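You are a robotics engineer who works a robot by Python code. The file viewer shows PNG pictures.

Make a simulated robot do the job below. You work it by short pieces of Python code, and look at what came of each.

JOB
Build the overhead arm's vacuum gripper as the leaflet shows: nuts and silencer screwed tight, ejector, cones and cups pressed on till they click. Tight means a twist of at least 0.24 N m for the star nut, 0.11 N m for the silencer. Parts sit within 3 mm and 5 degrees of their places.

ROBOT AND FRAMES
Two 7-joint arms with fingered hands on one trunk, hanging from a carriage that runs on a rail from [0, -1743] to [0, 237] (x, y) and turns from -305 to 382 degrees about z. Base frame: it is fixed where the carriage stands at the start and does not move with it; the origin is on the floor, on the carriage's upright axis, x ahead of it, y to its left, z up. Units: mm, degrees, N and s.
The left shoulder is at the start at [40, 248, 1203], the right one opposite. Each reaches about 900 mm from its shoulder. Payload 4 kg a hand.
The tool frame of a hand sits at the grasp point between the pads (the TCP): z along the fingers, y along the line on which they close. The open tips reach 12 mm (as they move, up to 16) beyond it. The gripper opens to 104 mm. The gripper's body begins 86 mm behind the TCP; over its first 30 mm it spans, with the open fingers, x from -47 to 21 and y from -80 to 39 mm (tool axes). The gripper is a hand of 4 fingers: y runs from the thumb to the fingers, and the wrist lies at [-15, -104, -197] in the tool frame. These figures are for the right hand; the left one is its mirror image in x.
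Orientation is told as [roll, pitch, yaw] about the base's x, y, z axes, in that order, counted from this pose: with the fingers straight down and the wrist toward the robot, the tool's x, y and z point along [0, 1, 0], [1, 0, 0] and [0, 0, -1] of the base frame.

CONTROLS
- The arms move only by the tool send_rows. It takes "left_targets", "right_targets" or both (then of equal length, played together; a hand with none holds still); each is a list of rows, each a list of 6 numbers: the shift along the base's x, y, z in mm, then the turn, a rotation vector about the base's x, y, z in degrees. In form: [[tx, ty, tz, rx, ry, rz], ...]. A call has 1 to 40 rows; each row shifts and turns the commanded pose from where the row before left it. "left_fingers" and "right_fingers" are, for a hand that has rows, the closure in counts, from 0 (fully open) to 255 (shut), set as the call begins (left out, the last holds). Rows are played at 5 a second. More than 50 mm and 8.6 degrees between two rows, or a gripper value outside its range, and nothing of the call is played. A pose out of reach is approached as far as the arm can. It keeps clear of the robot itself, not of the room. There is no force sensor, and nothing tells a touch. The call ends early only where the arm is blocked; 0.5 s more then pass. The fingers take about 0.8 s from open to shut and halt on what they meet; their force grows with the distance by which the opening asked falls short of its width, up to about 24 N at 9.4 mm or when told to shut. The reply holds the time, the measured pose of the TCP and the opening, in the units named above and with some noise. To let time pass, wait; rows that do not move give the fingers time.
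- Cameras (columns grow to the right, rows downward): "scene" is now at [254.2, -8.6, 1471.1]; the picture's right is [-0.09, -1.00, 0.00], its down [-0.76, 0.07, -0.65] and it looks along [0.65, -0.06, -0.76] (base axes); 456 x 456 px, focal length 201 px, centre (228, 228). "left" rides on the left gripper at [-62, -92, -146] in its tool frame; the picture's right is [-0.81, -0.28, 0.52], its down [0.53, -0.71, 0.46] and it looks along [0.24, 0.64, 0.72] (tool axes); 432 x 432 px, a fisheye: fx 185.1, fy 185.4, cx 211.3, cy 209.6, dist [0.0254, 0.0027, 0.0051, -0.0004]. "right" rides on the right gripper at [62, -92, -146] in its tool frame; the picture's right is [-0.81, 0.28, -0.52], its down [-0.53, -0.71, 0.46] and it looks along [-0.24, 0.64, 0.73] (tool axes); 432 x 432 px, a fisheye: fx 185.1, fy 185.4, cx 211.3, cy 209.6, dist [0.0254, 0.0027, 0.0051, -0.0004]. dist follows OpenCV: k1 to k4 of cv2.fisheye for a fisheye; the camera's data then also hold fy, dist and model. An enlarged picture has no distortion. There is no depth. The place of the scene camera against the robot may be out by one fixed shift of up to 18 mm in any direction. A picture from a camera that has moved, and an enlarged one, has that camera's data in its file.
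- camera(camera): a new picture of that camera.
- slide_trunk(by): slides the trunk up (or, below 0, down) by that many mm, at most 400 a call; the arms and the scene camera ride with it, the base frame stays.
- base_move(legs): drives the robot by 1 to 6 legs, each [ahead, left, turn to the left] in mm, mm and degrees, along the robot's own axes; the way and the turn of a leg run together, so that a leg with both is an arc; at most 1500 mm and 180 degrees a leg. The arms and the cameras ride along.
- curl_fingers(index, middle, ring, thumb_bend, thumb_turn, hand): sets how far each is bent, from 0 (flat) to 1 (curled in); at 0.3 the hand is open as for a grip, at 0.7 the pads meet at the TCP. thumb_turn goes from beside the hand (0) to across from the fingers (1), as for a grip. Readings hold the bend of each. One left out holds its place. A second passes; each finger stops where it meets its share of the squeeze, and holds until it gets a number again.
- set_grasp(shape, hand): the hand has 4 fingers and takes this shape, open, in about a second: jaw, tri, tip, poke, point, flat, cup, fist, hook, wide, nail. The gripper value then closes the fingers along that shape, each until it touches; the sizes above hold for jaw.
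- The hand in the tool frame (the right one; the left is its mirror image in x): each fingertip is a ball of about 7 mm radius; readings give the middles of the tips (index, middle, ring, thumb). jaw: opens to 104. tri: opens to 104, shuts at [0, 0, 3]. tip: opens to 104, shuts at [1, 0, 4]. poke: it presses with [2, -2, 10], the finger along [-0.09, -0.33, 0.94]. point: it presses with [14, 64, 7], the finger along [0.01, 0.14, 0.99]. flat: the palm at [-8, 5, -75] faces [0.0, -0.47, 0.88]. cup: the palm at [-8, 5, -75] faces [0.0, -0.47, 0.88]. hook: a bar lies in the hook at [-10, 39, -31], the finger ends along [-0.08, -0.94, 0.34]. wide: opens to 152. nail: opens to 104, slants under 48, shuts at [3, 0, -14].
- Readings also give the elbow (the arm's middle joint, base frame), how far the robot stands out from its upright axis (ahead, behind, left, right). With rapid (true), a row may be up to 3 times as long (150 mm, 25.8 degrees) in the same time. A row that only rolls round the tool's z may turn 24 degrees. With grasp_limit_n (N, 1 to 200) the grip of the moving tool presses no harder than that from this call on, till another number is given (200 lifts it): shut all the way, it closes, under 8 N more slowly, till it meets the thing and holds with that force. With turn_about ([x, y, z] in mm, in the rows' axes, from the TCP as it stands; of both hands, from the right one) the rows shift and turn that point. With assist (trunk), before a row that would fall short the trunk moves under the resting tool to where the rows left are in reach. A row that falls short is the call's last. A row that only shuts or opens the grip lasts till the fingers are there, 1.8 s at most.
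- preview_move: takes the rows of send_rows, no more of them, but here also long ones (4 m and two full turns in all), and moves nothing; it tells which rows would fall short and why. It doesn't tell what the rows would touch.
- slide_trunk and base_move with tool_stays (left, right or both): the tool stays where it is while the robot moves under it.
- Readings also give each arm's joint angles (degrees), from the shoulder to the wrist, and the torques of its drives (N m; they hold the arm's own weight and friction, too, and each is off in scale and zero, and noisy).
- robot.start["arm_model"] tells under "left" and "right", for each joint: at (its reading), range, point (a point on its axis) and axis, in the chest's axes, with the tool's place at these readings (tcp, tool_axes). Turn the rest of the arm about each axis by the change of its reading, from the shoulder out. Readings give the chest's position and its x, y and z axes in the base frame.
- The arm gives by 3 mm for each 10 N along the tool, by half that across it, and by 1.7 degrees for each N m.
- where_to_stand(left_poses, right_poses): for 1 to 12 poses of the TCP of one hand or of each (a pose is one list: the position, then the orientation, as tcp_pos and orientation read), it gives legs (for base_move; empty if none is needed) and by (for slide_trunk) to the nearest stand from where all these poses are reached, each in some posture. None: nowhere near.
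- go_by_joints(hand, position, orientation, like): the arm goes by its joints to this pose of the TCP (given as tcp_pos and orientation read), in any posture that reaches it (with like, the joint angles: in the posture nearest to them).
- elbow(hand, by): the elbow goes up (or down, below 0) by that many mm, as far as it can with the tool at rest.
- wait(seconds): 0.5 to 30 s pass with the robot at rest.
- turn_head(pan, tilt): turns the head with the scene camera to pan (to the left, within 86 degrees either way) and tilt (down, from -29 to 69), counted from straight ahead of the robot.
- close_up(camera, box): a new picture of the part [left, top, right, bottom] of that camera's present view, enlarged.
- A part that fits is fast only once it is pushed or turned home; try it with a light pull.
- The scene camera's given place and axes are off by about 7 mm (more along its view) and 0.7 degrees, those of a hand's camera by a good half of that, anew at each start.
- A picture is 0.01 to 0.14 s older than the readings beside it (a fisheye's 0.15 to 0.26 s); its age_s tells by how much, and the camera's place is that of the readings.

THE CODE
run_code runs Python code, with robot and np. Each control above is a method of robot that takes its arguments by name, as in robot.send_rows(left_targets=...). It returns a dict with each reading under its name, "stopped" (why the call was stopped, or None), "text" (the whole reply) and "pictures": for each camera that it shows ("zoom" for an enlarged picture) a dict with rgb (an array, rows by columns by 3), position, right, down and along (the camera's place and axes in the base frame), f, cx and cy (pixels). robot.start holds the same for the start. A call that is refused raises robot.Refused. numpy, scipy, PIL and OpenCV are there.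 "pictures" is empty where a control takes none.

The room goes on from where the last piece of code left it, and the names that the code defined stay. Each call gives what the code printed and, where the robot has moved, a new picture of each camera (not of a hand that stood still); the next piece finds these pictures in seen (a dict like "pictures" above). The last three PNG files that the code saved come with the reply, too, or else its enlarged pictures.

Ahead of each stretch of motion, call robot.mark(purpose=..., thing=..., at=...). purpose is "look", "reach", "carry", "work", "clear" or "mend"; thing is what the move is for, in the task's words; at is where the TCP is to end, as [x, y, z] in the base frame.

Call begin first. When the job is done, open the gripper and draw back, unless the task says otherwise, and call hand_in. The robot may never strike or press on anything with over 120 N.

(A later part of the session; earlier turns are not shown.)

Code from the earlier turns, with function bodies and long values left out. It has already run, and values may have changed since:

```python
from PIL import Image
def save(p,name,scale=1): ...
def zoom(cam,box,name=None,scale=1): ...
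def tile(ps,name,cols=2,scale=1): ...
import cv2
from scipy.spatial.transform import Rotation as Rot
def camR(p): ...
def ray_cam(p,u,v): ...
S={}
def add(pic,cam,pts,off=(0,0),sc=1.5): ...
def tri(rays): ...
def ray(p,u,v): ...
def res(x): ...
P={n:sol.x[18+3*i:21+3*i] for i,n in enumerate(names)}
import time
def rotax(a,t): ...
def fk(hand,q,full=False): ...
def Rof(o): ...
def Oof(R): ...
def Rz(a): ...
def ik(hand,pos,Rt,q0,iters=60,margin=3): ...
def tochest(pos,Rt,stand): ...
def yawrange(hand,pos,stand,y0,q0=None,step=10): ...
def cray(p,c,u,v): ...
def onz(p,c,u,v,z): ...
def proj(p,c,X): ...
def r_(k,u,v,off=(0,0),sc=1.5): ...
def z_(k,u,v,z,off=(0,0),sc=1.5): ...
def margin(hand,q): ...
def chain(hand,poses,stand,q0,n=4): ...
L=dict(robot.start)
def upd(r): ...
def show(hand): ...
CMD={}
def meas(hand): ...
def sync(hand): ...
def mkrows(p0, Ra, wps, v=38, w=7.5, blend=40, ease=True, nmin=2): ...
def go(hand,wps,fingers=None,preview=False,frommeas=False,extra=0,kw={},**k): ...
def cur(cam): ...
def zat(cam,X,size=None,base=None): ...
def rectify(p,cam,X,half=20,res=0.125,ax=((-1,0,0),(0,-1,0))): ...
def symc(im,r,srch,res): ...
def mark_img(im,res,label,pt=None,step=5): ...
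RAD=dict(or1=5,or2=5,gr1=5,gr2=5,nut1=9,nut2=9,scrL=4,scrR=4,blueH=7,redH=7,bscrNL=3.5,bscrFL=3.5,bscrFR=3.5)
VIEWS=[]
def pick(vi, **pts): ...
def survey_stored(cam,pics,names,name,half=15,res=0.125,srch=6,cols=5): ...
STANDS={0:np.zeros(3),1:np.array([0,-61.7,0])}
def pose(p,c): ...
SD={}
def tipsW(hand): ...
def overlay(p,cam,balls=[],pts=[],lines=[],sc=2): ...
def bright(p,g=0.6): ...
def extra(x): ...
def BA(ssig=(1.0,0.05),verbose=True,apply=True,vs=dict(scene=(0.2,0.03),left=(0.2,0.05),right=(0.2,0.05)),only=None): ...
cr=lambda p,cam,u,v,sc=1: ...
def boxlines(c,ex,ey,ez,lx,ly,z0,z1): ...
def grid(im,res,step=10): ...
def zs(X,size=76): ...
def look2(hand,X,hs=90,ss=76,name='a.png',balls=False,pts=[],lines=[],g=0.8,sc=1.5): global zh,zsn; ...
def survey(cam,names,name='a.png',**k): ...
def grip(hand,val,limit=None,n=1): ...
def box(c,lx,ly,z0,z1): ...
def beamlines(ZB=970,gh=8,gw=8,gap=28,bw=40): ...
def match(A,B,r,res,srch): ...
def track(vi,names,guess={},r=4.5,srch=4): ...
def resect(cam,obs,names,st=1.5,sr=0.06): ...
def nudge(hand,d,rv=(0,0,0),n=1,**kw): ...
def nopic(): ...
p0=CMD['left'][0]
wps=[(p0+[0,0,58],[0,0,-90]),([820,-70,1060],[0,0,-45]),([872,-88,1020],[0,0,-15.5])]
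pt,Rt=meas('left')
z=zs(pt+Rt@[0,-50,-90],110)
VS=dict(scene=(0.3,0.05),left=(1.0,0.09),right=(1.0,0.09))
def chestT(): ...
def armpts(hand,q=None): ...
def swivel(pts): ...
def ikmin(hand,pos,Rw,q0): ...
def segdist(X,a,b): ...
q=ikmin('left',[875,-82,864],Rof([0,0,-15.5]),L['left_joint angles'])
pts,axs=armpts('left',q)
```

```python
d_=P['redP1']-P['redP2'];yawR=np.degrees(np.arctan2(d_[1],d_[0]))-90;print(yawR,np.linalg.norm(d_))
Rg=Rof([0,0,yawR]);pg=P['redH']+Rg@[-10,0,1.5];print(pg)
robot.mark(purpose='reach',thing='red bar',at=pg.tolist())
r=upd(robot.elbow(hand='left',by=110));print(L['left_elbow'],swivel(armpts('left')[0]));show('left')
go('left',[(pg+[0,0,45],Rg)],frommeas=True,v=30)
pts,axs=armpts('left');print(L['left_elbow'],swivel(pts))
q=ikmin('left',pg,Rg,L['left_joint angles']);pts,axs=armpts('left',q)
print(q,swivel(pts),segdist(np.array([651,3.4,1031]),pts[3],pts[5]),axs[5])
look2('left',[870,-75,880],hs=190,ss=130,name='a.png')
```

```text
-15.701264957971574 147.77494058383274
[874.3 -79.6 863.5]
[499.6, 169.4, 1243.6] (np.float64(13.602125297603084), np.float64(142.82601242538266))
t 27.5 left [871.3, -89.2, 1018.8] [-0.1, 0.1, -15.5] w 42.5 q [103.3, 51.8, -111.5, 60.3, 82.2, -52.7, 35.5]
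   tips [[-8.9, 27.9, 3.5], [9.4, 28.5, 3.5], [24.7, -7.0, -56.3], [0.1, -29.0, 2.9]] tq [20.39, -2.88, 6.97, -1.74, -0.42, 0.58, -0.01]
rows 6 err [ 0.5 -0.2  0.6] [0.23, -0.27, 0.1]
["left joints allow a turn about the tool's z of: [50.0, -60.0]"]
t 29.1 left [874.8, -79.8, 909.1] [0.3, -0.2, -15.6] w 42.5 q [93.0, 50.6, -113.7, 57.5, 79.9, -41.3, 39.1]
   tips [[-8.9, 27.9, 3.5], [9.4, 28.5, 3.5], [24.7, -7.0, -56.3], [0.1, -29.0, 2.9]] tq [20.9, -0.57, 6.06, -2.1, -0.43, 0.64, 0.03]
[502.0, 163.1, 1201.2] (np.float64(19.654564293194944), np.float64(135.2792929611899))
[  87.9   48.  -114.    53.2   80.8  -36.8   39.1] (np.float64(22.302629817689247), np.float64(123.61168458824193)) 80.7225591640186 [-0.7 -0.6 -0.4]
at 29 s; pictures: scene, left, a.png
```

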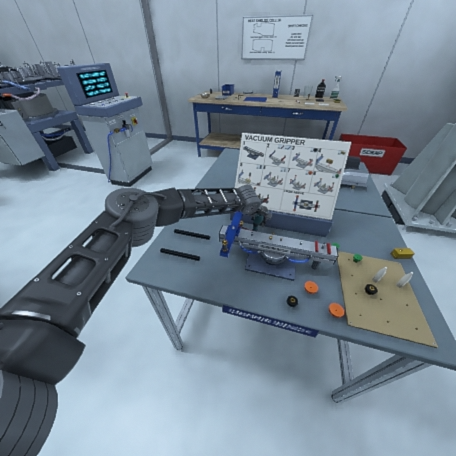

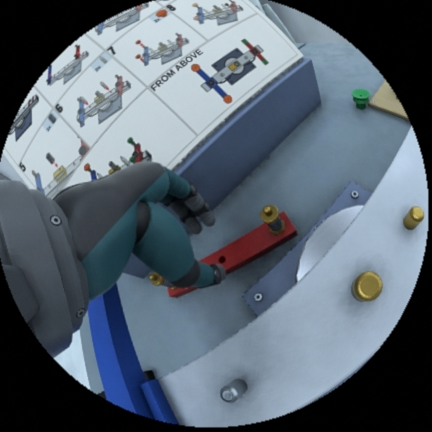

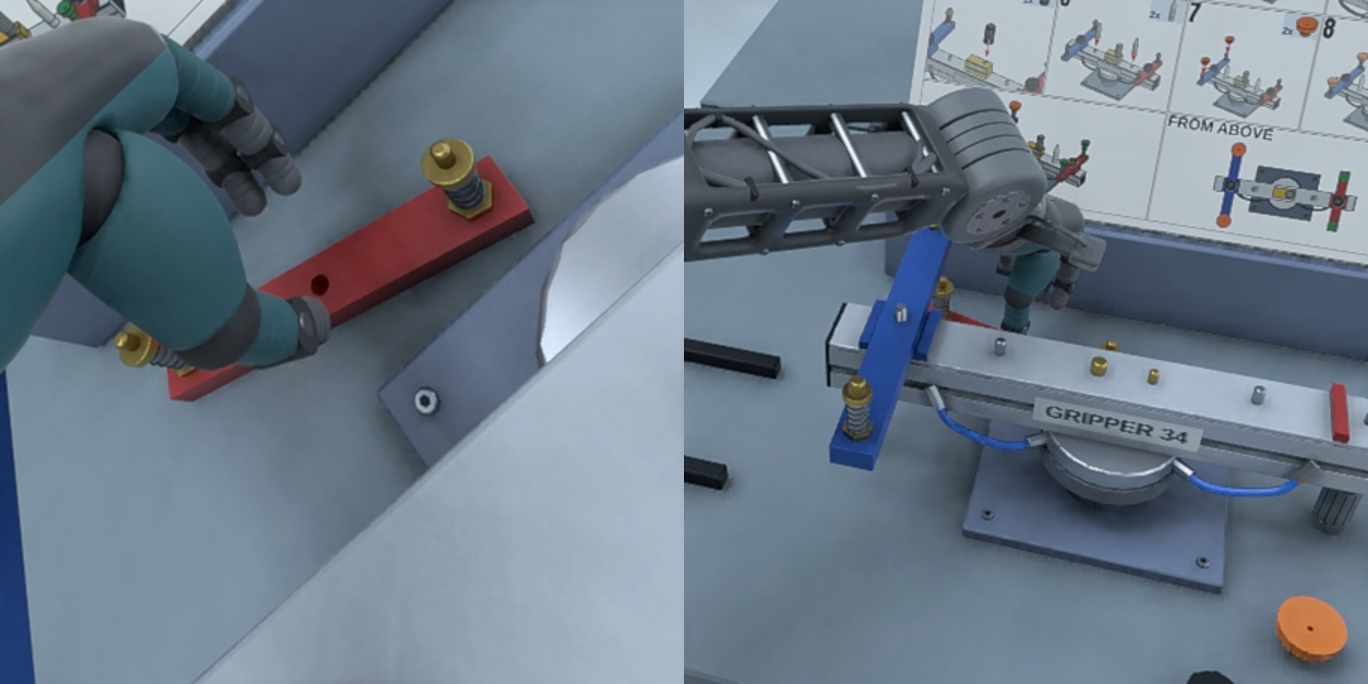

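```python
survey('left',['redH','redP1','redP2','pinL','bigN','smallN','gr1'],'a.png',srch=4,cols=4,half=12);
ex=d_/np.linalg.norm(d_);ez=np.array([0,0,1.]);ey=np.cross(ez,ex)
pz=zoom('left',[160,190,310,340])
o_=VIEWS[-1]['obs']['redH'];Hh=onz(o_[0],'left',o_[1],o_[2],865)
top=rectify(pz,'left',Hh,100,0.2,ax=(ey,-ex))[400:600]
side=rectify(pz,'left',Hh+ey*13.2,100,0.2,ax=(-ez,-ex))[440:640]
Image.fromarray(np.vstack([grid(top,.2,5),side])).save('b.png')
```

```text
view 13 left ['redH', 'redP1', 'redP2', 'pinL', 'bigN', 'smallN', 'gr1']
at 29 s; pictures: a.png, b.png
```

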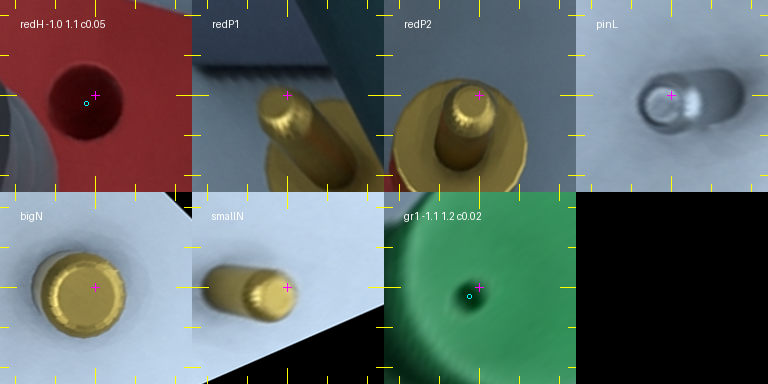

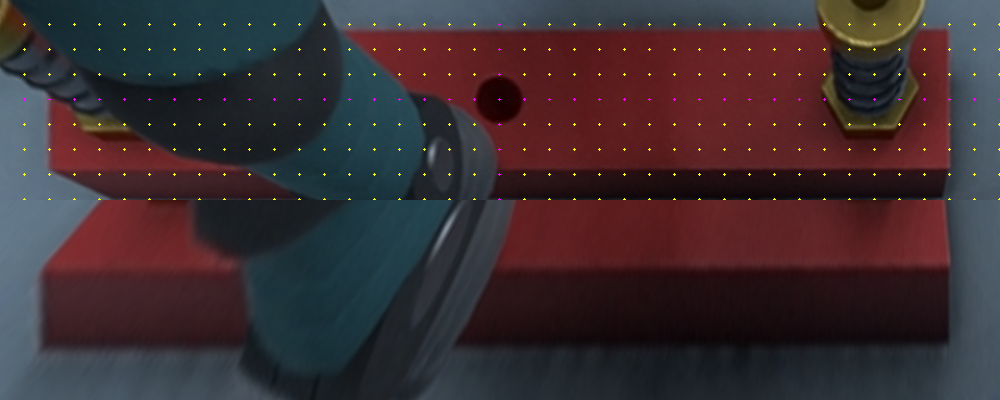

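```python
pick(13,redH=(86,101),redP1=(276,101),redP2=(473,102),pinL=(662,103),bigN=(85,296),smallN=(276,295))
go('left',[(pg+[0.3,-0.3,0.3],Rg)],v=18)
look2('left',P['redH'],hs=110,ss=110,name='a.png')
print(L['left_elbow'])
```

```text
rows 5 err [0.5 1.6 1.1] [0.23, -0.27, 0.1]
["left joints allow a turn about the tool's z of: [40.0, -60.0]"]
t 30.6 left [875.1, -78.3, 864.9] [0.3, -0.2, -15.6] w 42.5 q [87.4, 48.3, -112.8, 53.4, 79.5, -37.1, 39.4]
   tips [[-8.9, 27.9, 3.5], [9.4, 28.5, 3.5], [24.7, -7.0, -56.3], [0.1, -29.0, 2.9]] tq [21.46, 1.25, 5.56, -2.01, -0.35, 0.59, 0.01]
[501.9, 153.7, 1178.7]
at 31 s; pictures: scene, left, a.png
```

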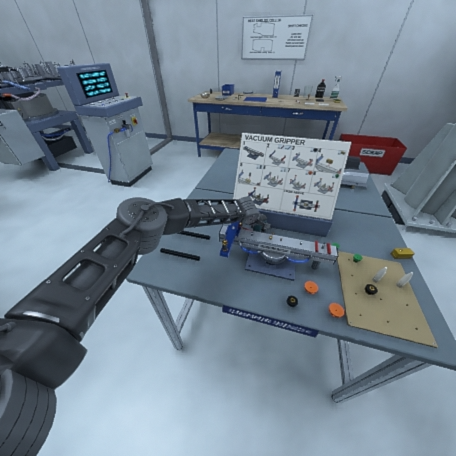

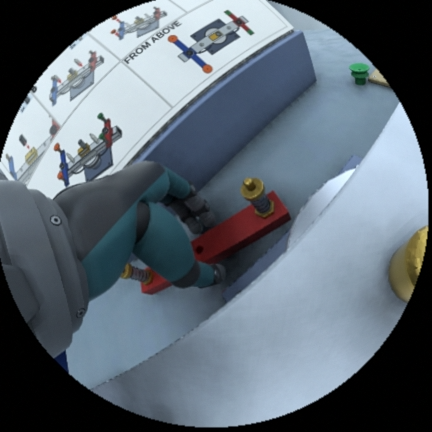

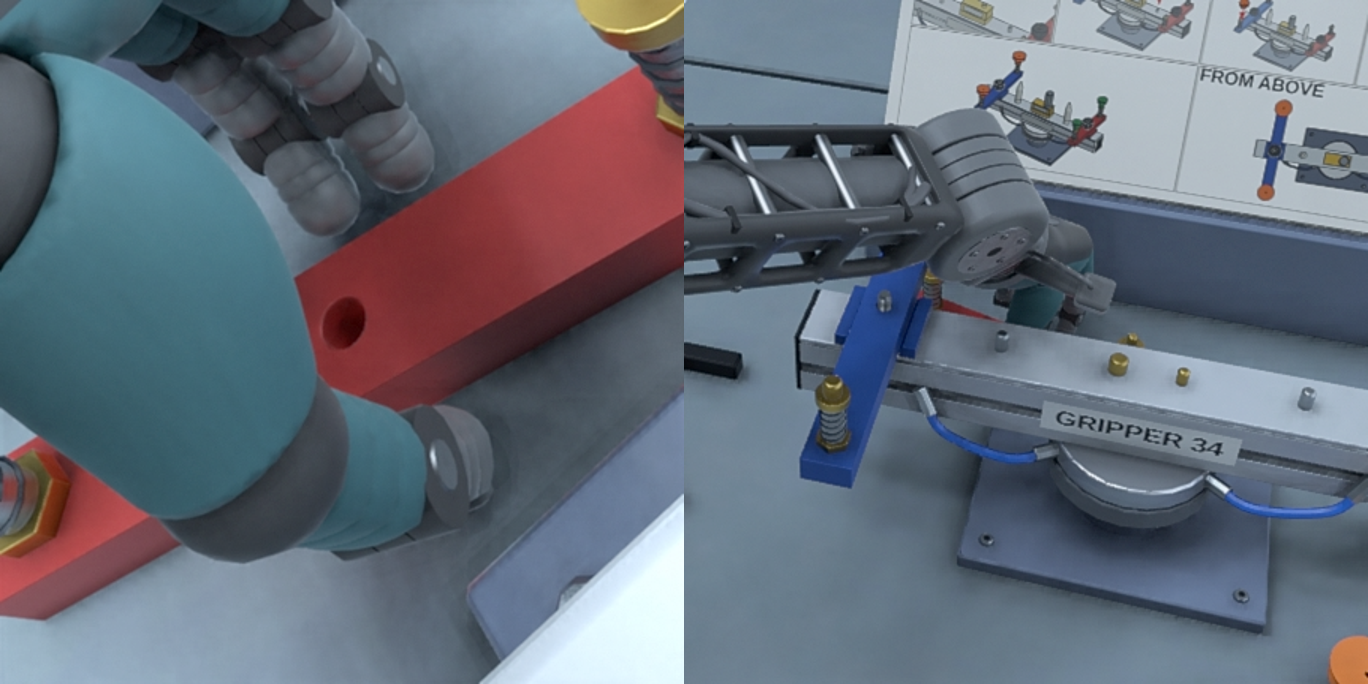

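```python
grip('left',255)
robot.mark(purpose='carry',thing='red bar',at=[750,-307,990])
p0,Ra=CMD['left']
go('left',[(p0+[0,0,22],Ra),(p0+[-2,-42,70],Ra),(p0+[-5,-48,165],Ra),([845,-150,1050],[0,0,-35])],v=28,w=6,blend=[12,25,25])
look2('left',meas('left')[0],hs=170,ss=130,name='a.png')
```

```text
t 32.2 left [873.4, -79.6, 864.2] [0.2, -0.2, -15.5] w 22.0 q [87.4, 48.3, -112.8, 53.4, 79.5, -37.1, 39.5]
   tips [[-9.2, 17.5, 3.9], [9.6, 18.2, 2.6], [25.2, -7.5, -61.7], [0.5, -19.1, 2.6]] tq [21.69, 0.53, 5.98, -2.77, -0.44, 0.6, 0.0]
rows 12 err [1.6 1.9 1. ] [-0.03, -0.22, 0.0]
["left joints allow a turn about the tool's z of: [40.0, -80.0]"]
t 35.1 left [846.6, -148.1, 1051.0] [0.1, -0.2, -35.0] w 21.9 q [102.5, 48.7, -105.5, 58.8, 91.9, -52.7, 13.7]
   tips [[-9.2, 17.5, 3.9], [9.6, 18.2, 2.6], [25.4, -4.3, -65.8], [0.5, -19.1, 2.6]] tq [23.08, -2.68, 7.89, -1.53, -0.26, 1.06, 0.05]
at 35 s; pictures: scene, left, a.png
```

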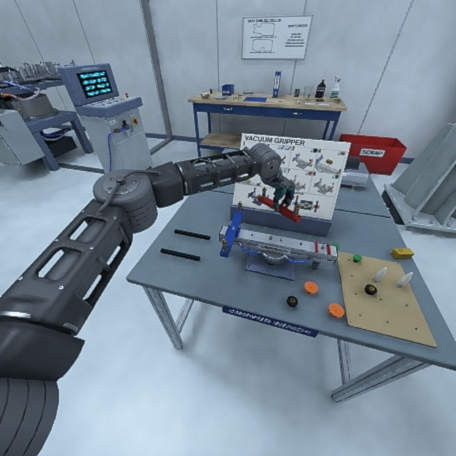

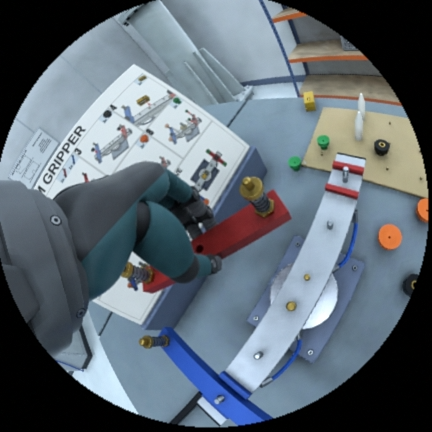

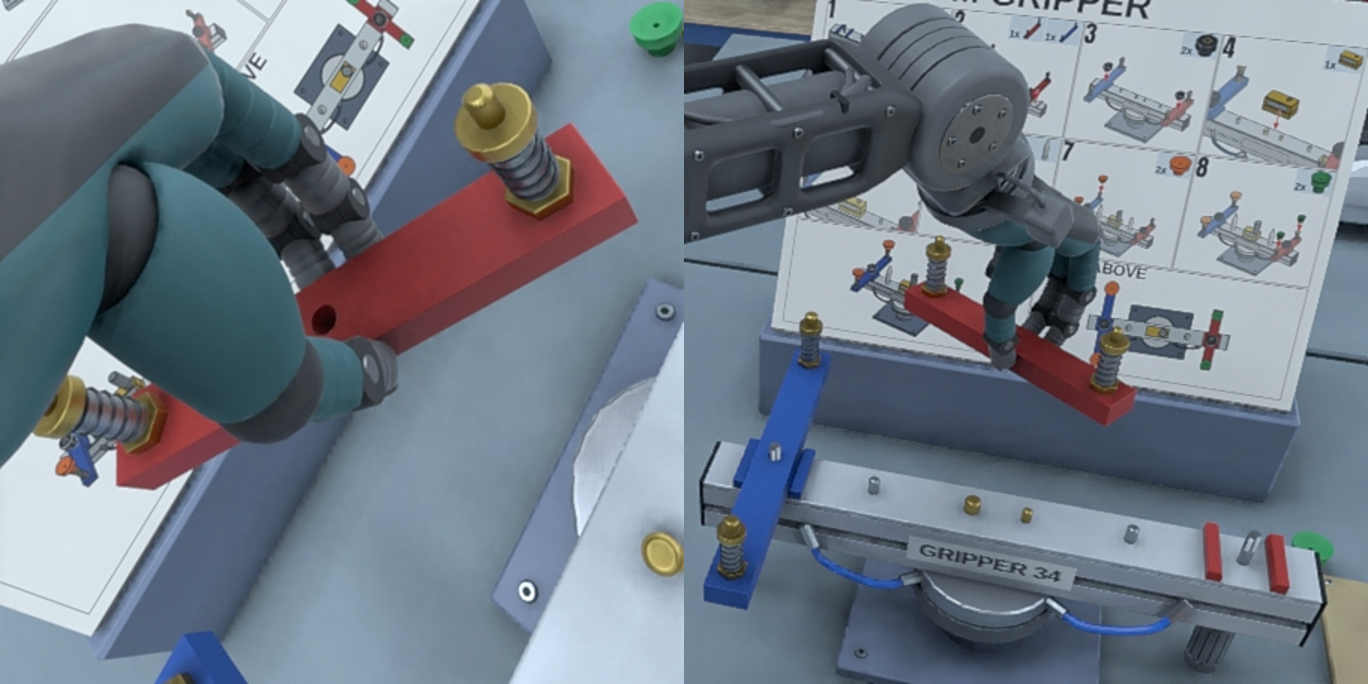

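```python
X=np.array([778,-317,849.])
z=zs(X+[0,0,15]);zr=zat('right',X+[0,0,15])
ims=[mark_img(rectify(bright(p,0.6),c_,X,40,0.2),0.2,c_,step=10) for p,c_ in((z,'scene'),(S['rc'],'right'),(S['sc'],'scene'))]
tile(ims,'a.png',3)
Image.fromarray(np.hstack([cv2.resize(bright(zr,.7)['rgb'],(684,684),interpolation=cv2.INTER_CUBIC),cv2.resize(bright(z,.7)['rgb'],(684,684),interpolation=cv2.INTER_CUBIC)])).save('b.png')
for n,dz in (('cone1',0),('cone2',0),('ejN',0)): pass
survey('left',['studR','studB','pinL','pinR','bigN','smallN','gr1','gr2','nut2','or1','or2','nut1','cone1','cone2','ejN'],'c.png',srch=4,cols=5,half=12);
```

```text
view 14 left ['studR', 'studB', 'pinL', 'pinR', 'bigN', 'smallN', 'gr1', 'gr2', 'nut2', 'or1', 'or2', 'nut1', 'cone1', 'cone2', 'ejN']
at 35 s; pictures: a.png, b.png, c.png
```

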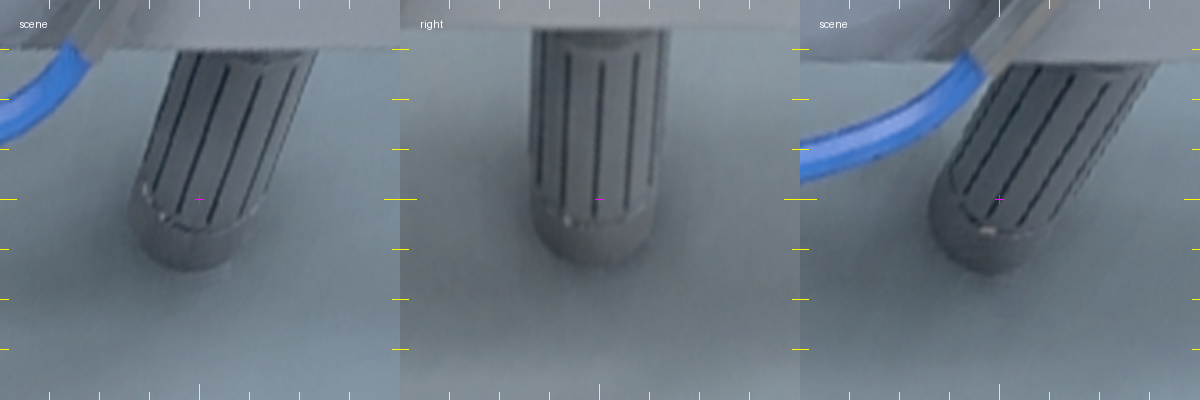

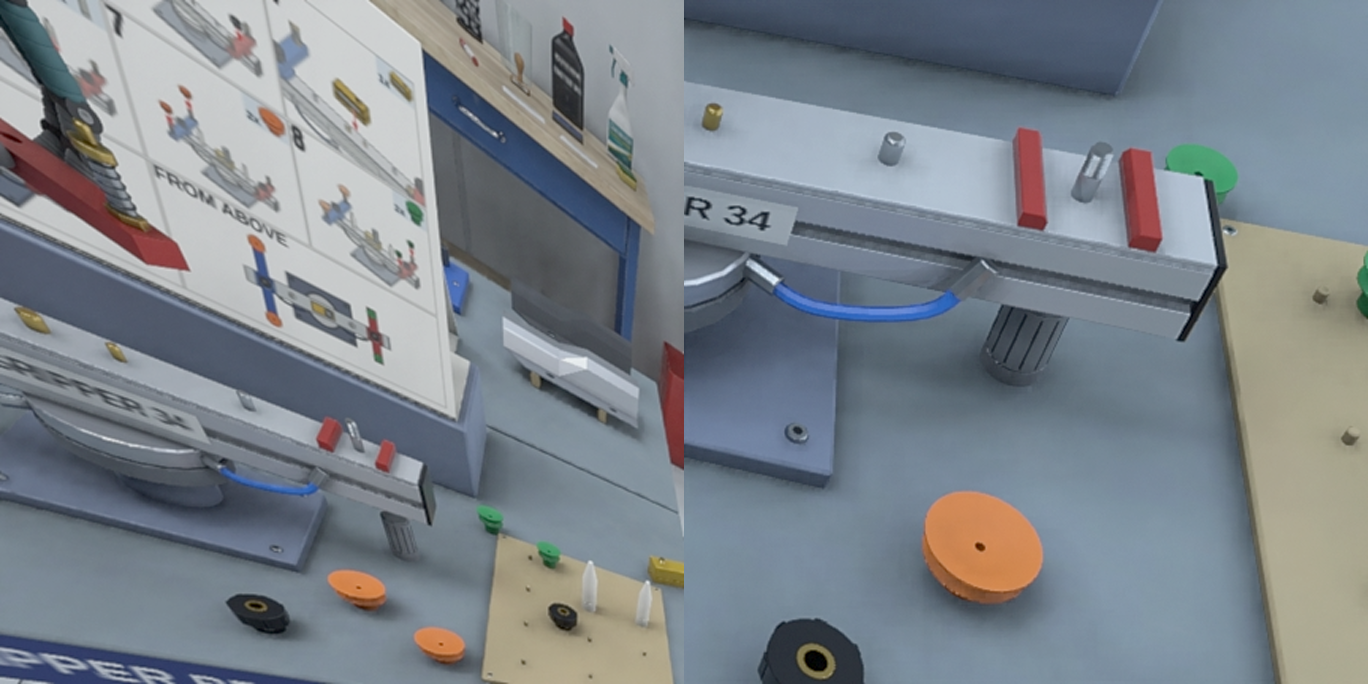

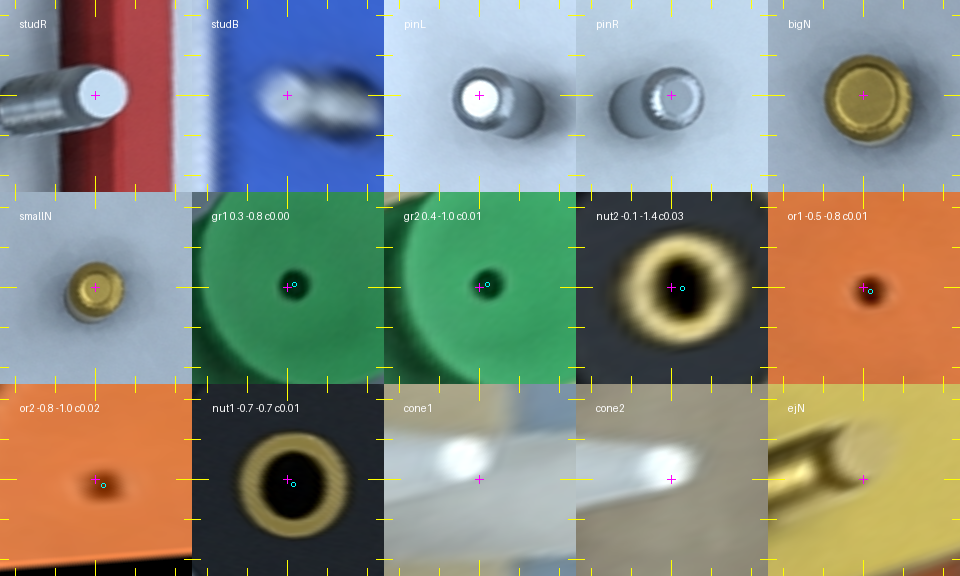

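```python
pick(14,studR=(103,94),pinL=(480,97),pinR=(677,97),bigN=(865,96),smallN=(96,288),cone1=(466,455),cone2=(670,466),ejN=(864,446))
VIEWS[3]['obs']['cone1']=(S['sd'],(1068-684)/1.5,(996-684)/1.5);VIEWS[3]['obs']['cone2']=(S['sd'],(1240-684)/1.5,(986-684)/1.5);VIEWS[3]['obs']['ejN']=(S['sd'],(1096-684)/1.5,(828-684)/1.5)
P['sil']=np.array([776.5,-315.7,849])
def leg(dy,turn=0):
    h=np.radians(np.degrees(np.arctan2(L['chest axes'][0][1],L['chest axes'][0][0])))
    return [float(dy*np.sin(h)),float(dy*np.cos(h)),turn]
print(leg(-110))
robot.mark(purpose='carry',thing='red bar',at=[752,-307,990])
r=upd(robot.base_move(legs=[leg(-105)]));show('left');print(L['chest position'],L['chest axes'])
STAND=3;STANDS[3]=np.array(L['chest position'])*[1,1,0]
sync('left')
wps=[([765,-303,1040],[0,0,-85]),([752.5,-307,1016],[0,0,-90])]
go('left',wps,preview=True,v=25,w=7,blend=15)
go('left',wps,v=25,w=7,blend=15)
pt,Rt=meas('left')
P['rH']=pt+Rt@[7.7,-0.7,-0.5];P['rP']=pt+Rt@[7.7-74,-0.7,-46];RAD['rH']=6.5
survey('left',['rH','rP','gr2','gr1','nut2','or2','or1','bscrNL','cone1','bscrFL'],'a.png',srch=4,cols=5,half=12);
survey('scene',['rH','rP','pinR','smallN','or1','gr2','nut2','scrR','cone1','cone2'],'b.png',srch=4,cols=5,half=12);
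look2('left',P['rH'],hs=110,ss=50,name='c.png')
```

```text
[65.86792589862506, -88.09890088879224, 0]
t 36.7 left [844.9, -252.0, 1050.0] [-0.1, -0.3, -34.8] w 21.9 q [102.5, 48.7, -105.5, 58.8, 91.8, -52.7, 13.8]
   tips [[-9.2, 17.5, 3.9], [9.6, 18.2, 2.6], [25.4, -4.3, -65.8], [0.5, -19.1, 2.6]] tq [22.93, -2.41, 7.94, -1.69, -0.15, 1.08, -0.01]
[-1.5, -163.9, 1203.5] [[0.8009, -0.5989, -0.0004], [0.5989, 0.8009, 0.0001], [0.0002, -0.0003, 1.0]]
11 rows: every row is in reach
left fingertips at the last pose, as now bent (base frame): [[744.0, -326.0, 1013.0], [763.0, -326.0, 1014.0], [778.0, -304.0, 1083.0], [753.0, -289.0, 1014.0]]
rows 11 err [-0.1 -1.5  1. ] [0.1, 0.1, -0.2]
["left joints allow a turn about the tool's z of: [20.0, -160.0]"]
t 40.1 left [752.4, -308.5, 1017.0] [-0.1, 0.1, -90.2] w 20.7 q [90.5, 45.9, -89.0, 56.0, 116.7, -65.3, -49.1]
   tips [[-9.5, 16.4, 3.5], [10.0, 18.5, 4.3], [25.4, -4.3, -65.8], [0.5, -19.1, 2.6]] tq [23.08, 0.55, 8.07, -0.29, 0.74, 0.57, -0.04]
view 15 left ['rH', 'rP', 'gr2', 'gr1', 'nut2', 'or2', 'or1', 'bscrNL', 'cone1', 'bscrFL']
view 16 scene ['rH', 'rP', 'pinR', 'smallN', 'or1', 'gr2', 'nut2', 'scrR', 'cone1', 'cone2']
at 40 s; pictures: scene, right, left, a.png, b.png, c.png
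```

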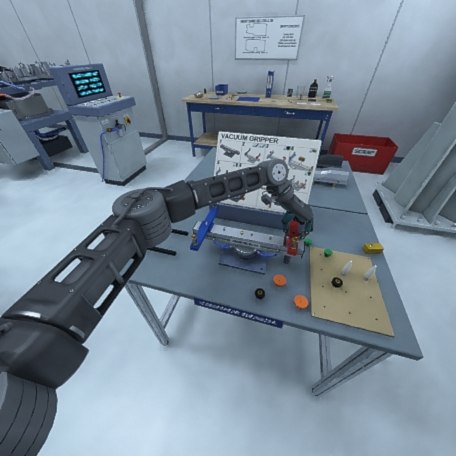

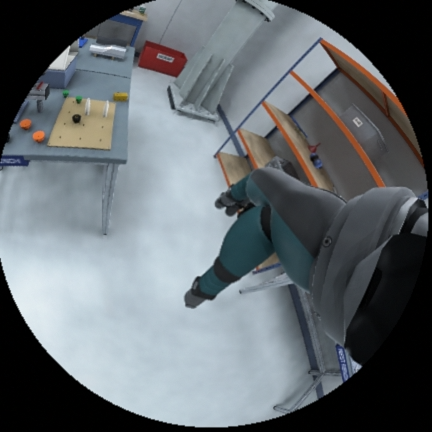

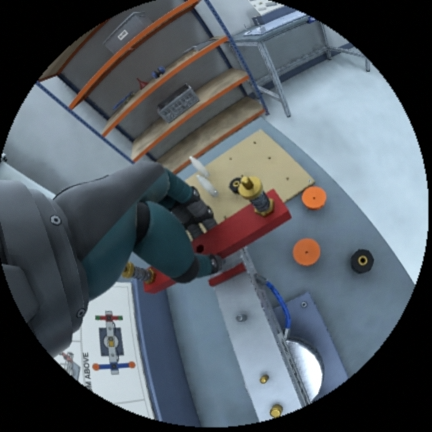

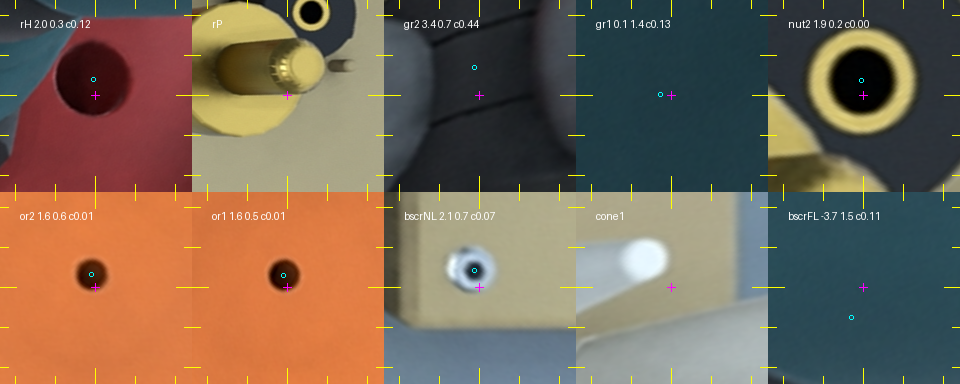

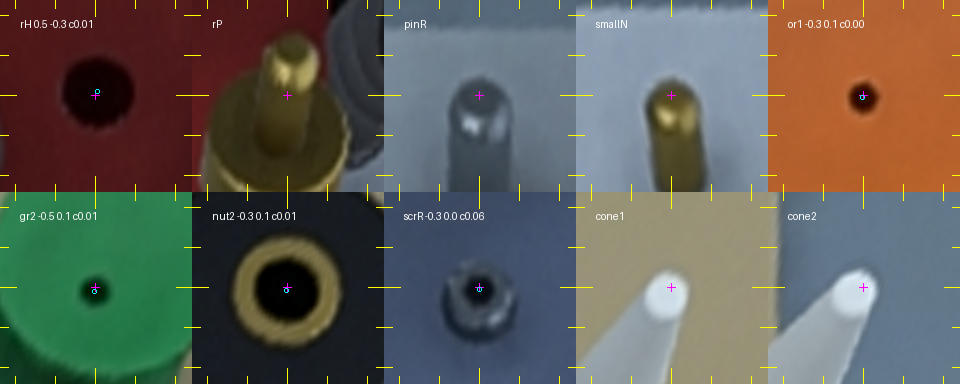

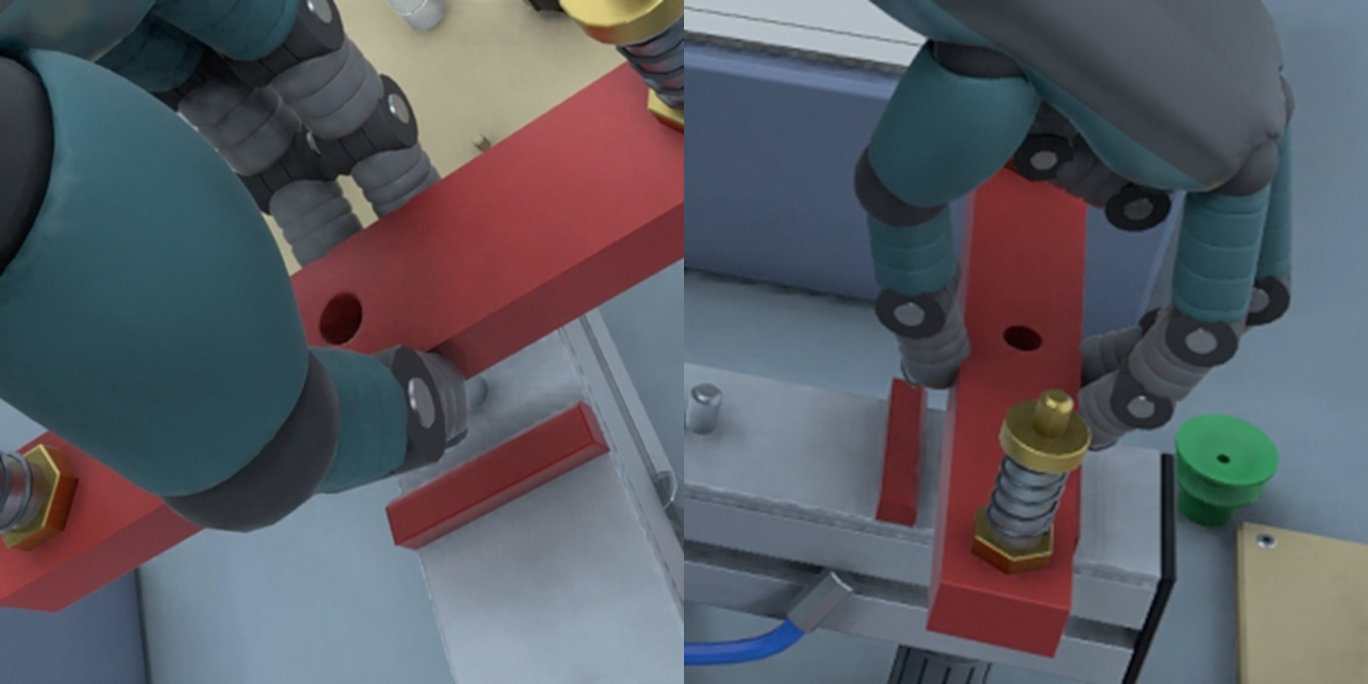

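```python
pick(15,rH=(93,78),rP=(304,66),gr2=None,gr1=None,bscrFL=None,cone1=(646,259))
pick(16,rH=(98,92),rP=(293,49),pinR=(480,97),smallN=(672,95),cone1=(666,294),cone2=(854,292))
survey('left',['pinR','smallN','bigN','nut1','scrR'],'a.png',srch=4,cols=5,half=12);
pt,Rt=meas('left')
Hh=tri([cray(VIEWS[i]['obs']['rH'][0],c_,*VIEWS[i]['obs']['rH'][1:]) for i,c_ in((15,'left'),(16,'scene'))])
pz=zoom('left',[105,170,305,370])
top=rectify(pz,'left',Hh,100,0.2,ax=((0,1,0),(-1,0,0)))[380:620]
top2=rectify(zsn,'scene',Hh,100,0.2,ax=((0,1,0),(-1,0,0)))[380:620]
Image.fromarray(np.vstack([grid(top,.2,5),grid(top2,.2,5)])).save('b.png')
```

```text
view 17 left ['pinR', 'smallN', 'bigN', 'nut1', 'scrR']
at 40 s; pictures: a.png, b.png
```

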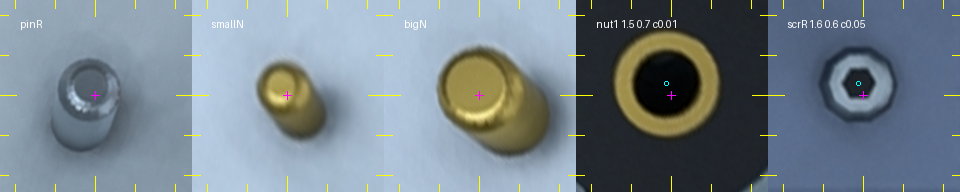

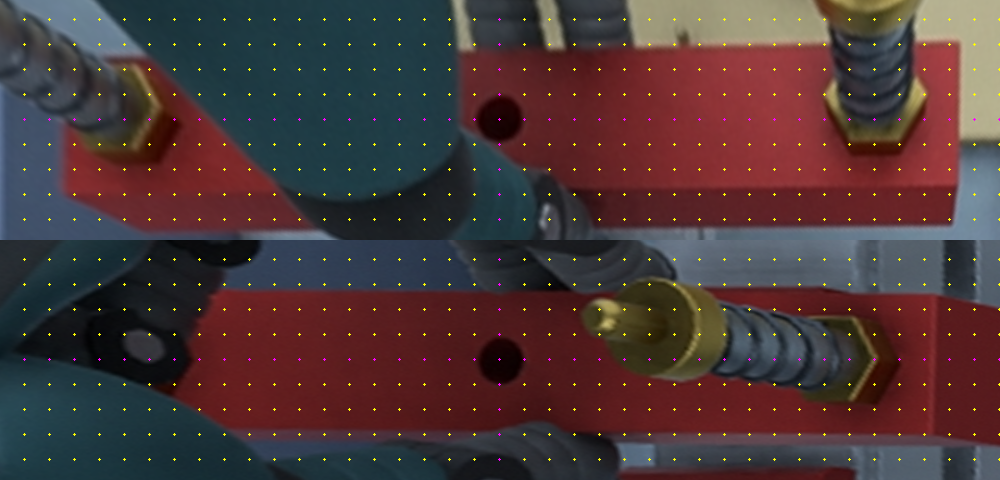

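```python
pick(17,pinR=(89,84),smallN=(281,84),bigN=(474,85))
def merge(i,j):
    VIEWS[i]['obs'].update(VIEWS[j]['obs']);VIEWS[j]['obs']={}
merge(15,17)
t0=time.time();BA(vs=VS);print(time.time()-t0)
print(P['rH'],P['studR'],P['rH']-P['studR'],P['rP']-P['rH'],P['redP2']-P['redH'])
for n in ['cone1','cone2','ejN','nut1','nut2','or1','or2','gr1','gr2']: print(n,P[n],SD[n])
nopic()
```

```text
cost 99.5 n 768
scene [-4.38, -0.84, 9.69, -0.09, -0.34, -0.16] sd [1.22, 3.19, 3.48, 0.07, 0.08, 0.07]
left [1.48, 0.41, 2.79, -0.28, 0.04, -0.4] sd [0.42, 0.47, 0.91, 0.07, 0.07, 0.07]
right [-0.12, -1.17, -11.01, 0.1, -0.38, -0.1] sd [0.64, 0.61, 1.47, 0.11, 0.1, 0.09]
shift [ 2.  -0.7 -2.4] stands [[-0.0, 0.0, 0.0], [-0.0, -0.04, 0.01], [0.11, -0.19, -0.02], [-0.14, -0.04, -0.0]]
 v 3 scene [-0.04, 0.1, -0.12, -0.03, -0.03, 0.02] rms 0.26 [('ejN', 0.9)]
 v 16 scene [-0.02, 0.11, 0.01, -0.01, -0.01, 0.02] rms 0.09 []
18.18611168861389
[ 760.7 -308.  1017.6] [ 760.2 -307.   995.4] [ 0.5 -1.  22.2] [-72.2   0.5  48.6] [-19.9 -71.3  45.4]
cone1 [ 765.4 -517.3  932.1] [1.2 1.  1. ]
cone2 [ 765.2 -592.3  932.1] [1.3 1.1 1.1]
ejN [ 919.7 -630.9  889.5] [1.6 1.6 1.4]
nut1 [ 600.  -236.1  873.7] [0.9 0.7 1. ]
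nut2 [ 708.8 -485.   881.6] [1.2 0.9 1. ]
or1 [ 665.  -294.   871.3] [1.  0.7 1. ]
or2 [ 603.1 -366.3  871.3] [1.  0.8 1. ]
gr1 [ 889.6 -394.1  871.5] [1.2 0.9 1. ]
gr2 [ 840.5 -465.6  879.4] [1.2 0.9 1. ]
at 40 s; pictures: z.png
```

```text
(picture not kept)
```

```python
nudge('left',[-0.5,1.0,-4.3],rv=[0,-2.2,0.2],n=2)
g={'rH':P['rH']+[-0.5,1,-4],'rP':P['rH']+[-0.5-74,1,-4+45.4]}
ST=['pinR','smallN','bigN','nut1','scrR','or1','or2']
def stereo_track(vh,vs_,sth,sts,moving,g,r=4.5):
    hand=VIEWS[vh]['cam']
    oh=track(vh,sth+moving,guess=g,r=r);os_=track(vs_,sts+moving,guess=g,r=6)
    ok=lambda o,ks:[k for k in ks if o[k][4]>0.9]
    o1,R1,e1=resect(hand,oh,ok(oh,sth),sr=0.12);o2,R2,e2=resect('scene',os_,ok(os_,sts),st=0.4,sr=0.06)
    print('resect',np.round(e1,2).tolist(),np.round(e2,2).tolist(),{k:round(v[4],2) for k,v in list(oh.items())+list(os_.items()) if v[4]<0.95})
    out={}
    for k in moving:
        rays=[(o1,R1@ray_cam(*oh[k][:3])),(o2,R2@ray_cam(*os_[k][:3]))];X=tri(rays);out[k]=X
        print(k,X,'miss %.2f'%np.linalg.norm(np.cross(X-rays[0][0],rays[0][1])))
    return out
X=stereo_track(15,16,ST,['pinR','smallN','or1','gr2','nut2','scrR'],['rH','rP'],g)
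print(X['rH']-P['studR'],X['rP']-X['rH']);nopic()
```

```text
err [ 0.7 -0.9  1.2] [-0.3, -0.2, 0.0]
t 40.7 left [752.7, -306.9, 1012.9] [2.4, -0.3, -89.8] w 20.7 q [90.2, 47.8, -89.4, 59.7, 114.7, -62.2, -47.9]
   tips [[-9.5, 16.4, 3.5], [10.0, 18.5, 4.3], [25.4, -4.3, -65.8], [0.5, -19.1, 2.6]] tq [23.0, 0.72, 8.24, -0.02, 0.62, 0.81, -0.01]
resect [-3.19, 1.29, 0.96, 0.04, 0.03, 0.03] [-0.04, 0.11, 0.01, 0.01, -0.0, 0.03] {'nut1': 0.35, 'scrR': 0.35, 'or1': 0.73, 'or2': 0.51, 'rP': 0.94}
rH [ 760.4 -306.3 1013.9] miss 0.02
rP [ 686.  -306.1 1060.2] miss 0.45
[ 0.2  0.7 18.5] [-74.4   0.2  46.3]
at 41 s; pictures: scene, left, z.png
```

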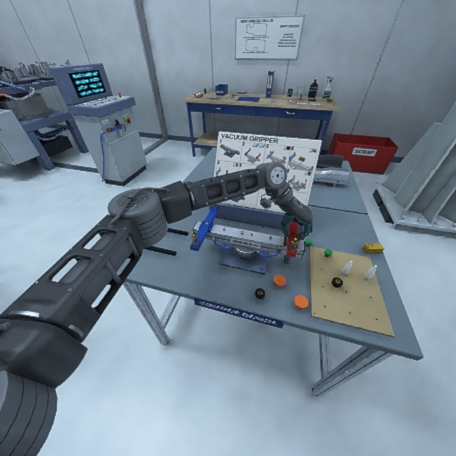

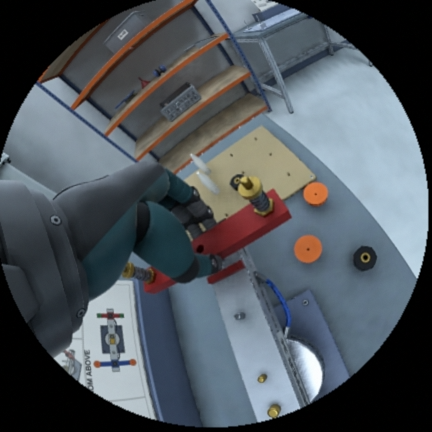

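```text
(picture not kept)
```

```python
import functools
_track=track
def track(vi,names,guess={},r=4.5,srch=5.9): return _track(vi,names,guess,r,srch)
nudge('left',[-0.2,-0.6,-2])
nudge('left',[0,0,-7],n=3)
g={k:X[k]+[-0.2,-0.6,-9] for k in X}
X2=stereo_track(15,16,ST,['pinR','smallN','or1','gr2','nut2','scrR'],['rH','rP'],g)
if X2['rH'][2]<X['rH'][2]-7.5:
    nudge('left',[0,0,-14.5],n=4)
look2('left',P['studR']+[0,0,-5],hs=110,ss=50,name='a.png')
```

```text
err [-0.2 -0.4  1. ] [-0.2, -0.1, 0.0]
t 41.2 left [751.6, -307.0, 1010.7] [2.3, -0.2, -89.8] w 20.7 q [90.0, 47.8, -89.4, 59.8, 114.6, -62.0, -48.0]
   tips [[-9.5, 16.4, 3.5], [10.0, 18.5, 4.3], [25.4, -4.3, -65.8], [0.5, -19.1, 2.6]] tq [23.27, 0.84, 8.41, 0.12, 0.66, 0.77, 0.0]
err [ 1.4 -0.8  1.1] [-0.2, -0.0, -0.1]
t 42.0 left [753.2, -307.4, 1003.8] [2.2, -0.2, -89.9] w 20.7 q [90.8, 47.6, -91.7, 59.4, 116.5, -61.1, -48.9]
   tips [[-10.6, 18.3, 3.7], [10.0, 18.5, 4.3], [25.4, -4.3, -65.8], [0.5, -19.1, 2.6]] tq [22.99, 0.89, 8.47, -0.9, 0.42, 0.87, -0.06]
resect [-1.25, -0.34, 1.19, 0.06, -0.03, 0.08] [-0.01, 0.08, 0.02, -0.0, -0.01, 0.02] {'rP': 0.84, 'scrR': 0.91}
rH [ 761.3 -306.6 1006. ] miss 0.54
rP [ 687.3 -306.6 1052.5] miss 0.04
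err [ 0.1 -0.8  1.3] [-0.3, -0.0, -0.1]
t 43.2 left [751.9, -307.4, 989.5] [2.2, -0.3, -89.9] w 20.6 q [89.1, 47.8, -91.3, 59.6, 116.3, -59.8, -49.5]
   tips [[-10.6, 18.3, 3.7], [10.0, 18.5, 4.3], [25.4, -4.3, -65.8], [0.5, -19.1, 2.6]] tq [21.18, 2.28, 6.96, -0.94, 0.0, 0.42, -0.06]
at 43 s; pictures: scene, left, a.png
```

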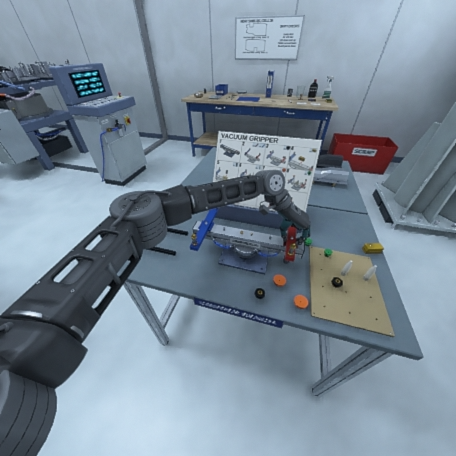

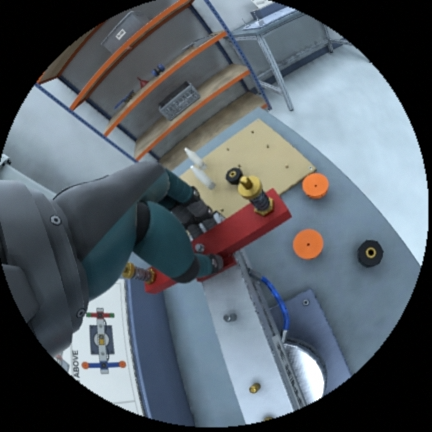

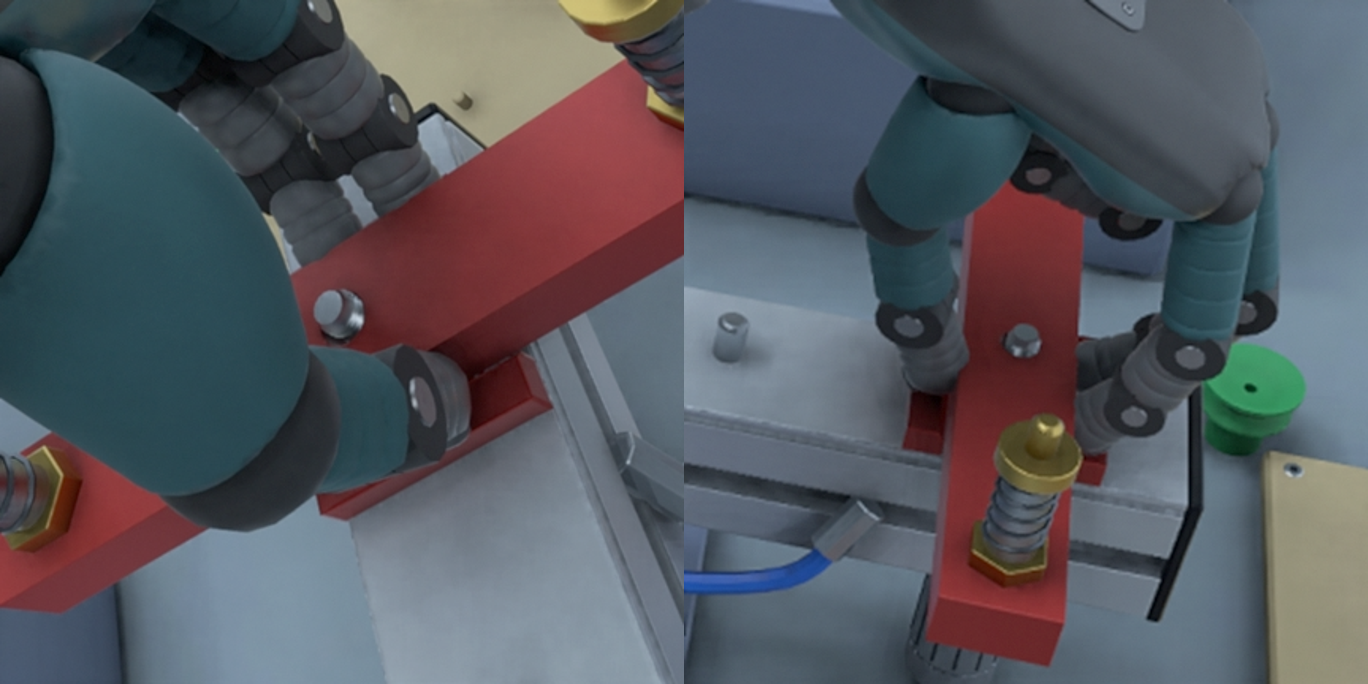

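```python
def circ(c,r,n=40):
    th=np.linspace(0,2*np.pi,n+1);return np.array(c,float)+r*np.c_[np.cos(th),np.sin(th),0*th]
def profile(cam,X,prof,size=None,sc=3,crop=260,p=None,g=0.6):
    p=p or (zs(X) if cam=='scene' else zat(cam,X))
    im=overlay(bright(p,g),cam,lines=[circ([X[0],X[1],z],r) for r,z in prof],sc=sc)
    u,v=(proj(p,cam,np.array(X,float))*sc).astype(int);im=np.pad(im,((crop,crop),(crop,crop),(0,0)))
    return im[v:v+2*crop,u:u+2*crop]
n1=P['nut1'];pr=[(18,873.7),(18,858.5),(11,849)]
Xn=[n1[0],n1[1],862]
tile([profile('scene',Xn,pr,crop=200),profile('right',Xn,pr,crop=200),profile('left',[P['nut2'][0],P['nut2'][1],870],[(r,z+8) for r,z in pr],crop=200,p=VIEWS[14]['pics']['nut2'][0])],'a.png',3)
st=(-163.9,-36.8,1203.5)
print(yawrange('left',[760.3,3.2,1012],st,0,L['left_joint angles']))
for zc in (1150,1260,1320): print(zc,yawrange('left',[760.3,3.2,1012],(st[0],st[1],zc),0,L['left_joint angles']))
```

```text
([-140, 130], array([ 98.6,  91. , -97.6, 101.6,  61.2, -66.8,  53.2]))
1150 ([-130, 110], array([103.9,  90.2, -94.9, 100.8,  64.1, -73.8,  49.4]))
1260 ([-140, 150], array([  92.9,   90.4, -100.5,  101. ,   57.5,  -59.5,   58. ]))
1320 ([-130, 150], array([  86.5,   88.2, -103.3,   98.6,   53. ,  -52. ,   64. ]))
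at 43 s; pictures: a.png
```

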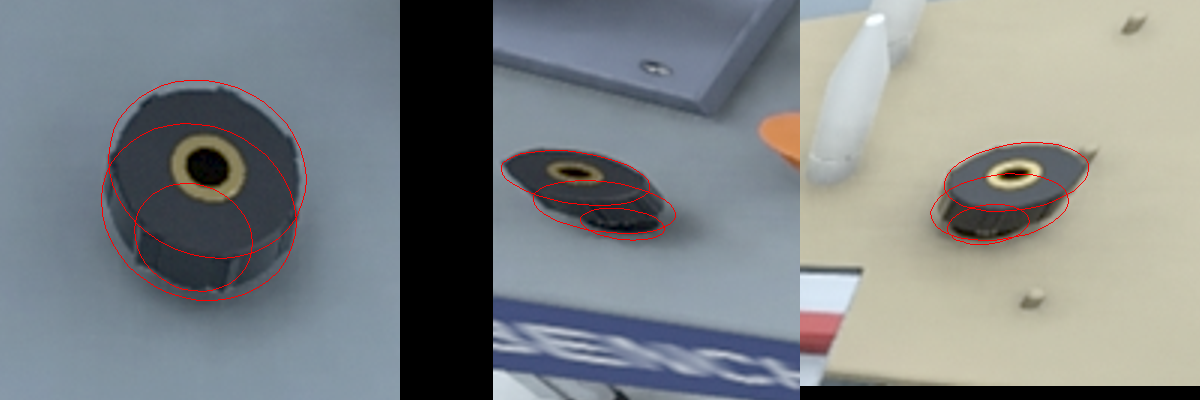

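```python
robot.mark(purpose='clear',thing='red bar',at=[752,-307,1045])
nudge('left',[0,0,1.0],left_fingers=130)
pg=np.array([n1[0],n1[1],870.5])
robot.mark(purpose='reach',thing='star nut',at=pg.tolist())
p0=CMD['left'][0];sync('left')
wps=[(p0+[0,0,66],[0,0,-90]),([680,-225,1062],[0,0,-45]),([603,-232,990],[0,0,10]),(pg+[0,0,40],[0,0,20]),(pg+[0,0,22],[0,0,20])]
go('left',wps,preview=True,blend=[25,40,40,5])
go('left',wps,blend=[25,40,40,5])
survey('left',['nut1','or1','or2','scrR','scrL'],'a.png',srch=5,cols=5,half=22,res=0.2);
z=zs([760,-307,985],70);z2=zs([760,3,985],70);tile([z2,z],'b.png',2,1.5)
```

```text
err [ 1.8 -0.4  2.1] [-0.3, -0.2, -0.1]
t 43.9 left [753.6, -307.0, 991.3] [2.4, -0.3, -89.9] w 28.4 q [89.2, 47.9, -91.4, 59.6, 116.3, -59.8, -49.5]
   tips [[-10.2, 21.7, 3.7], [8.0, 22.3, 4.6], [25.4, -4.3, -65.8], [0.3, -22.8, 3.1]] tq [21.09, 1.2, 6.43, -0.1, 0.23, 0.32, 0.03]
19 rows: every row is in reach
left fingertips at the last pose, as now bent (base frame): [[632.0, -235.0, 887.0], [626.0, -218.0, 887.0], [586.0, -214.0, 953.0], [570.0, -247.0, 889.0]]
rows 19 err [-0.2 -0.2  0.8] [-0.16, 0.15, 0.1]
["left joints allow a turn about the tool's z of: [260.0, -70.0]"]
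t 48.4 left [599.8, -236.3, 893.3] [-0.1, 0.2, 20.1] w 51.9 q [92.5, 53.8, -110.9, 112.0, 51.4, -89.9, 121.1]
   tips [[-9.6, 33.0, 3.8], [7.8, 33.2, 3.9], [25.5, -7.1, -54.4], [0.6, -34.4, 3.6]] tq [16.73, 0.59, 7.09, 0.35, -0.76, -0.18, -0.04]
view 18 left ['nut1', 'or1', 'or2', 'scrR', 'scrL']
at 48 s; pictures: scene, left, a.png, b.png
```

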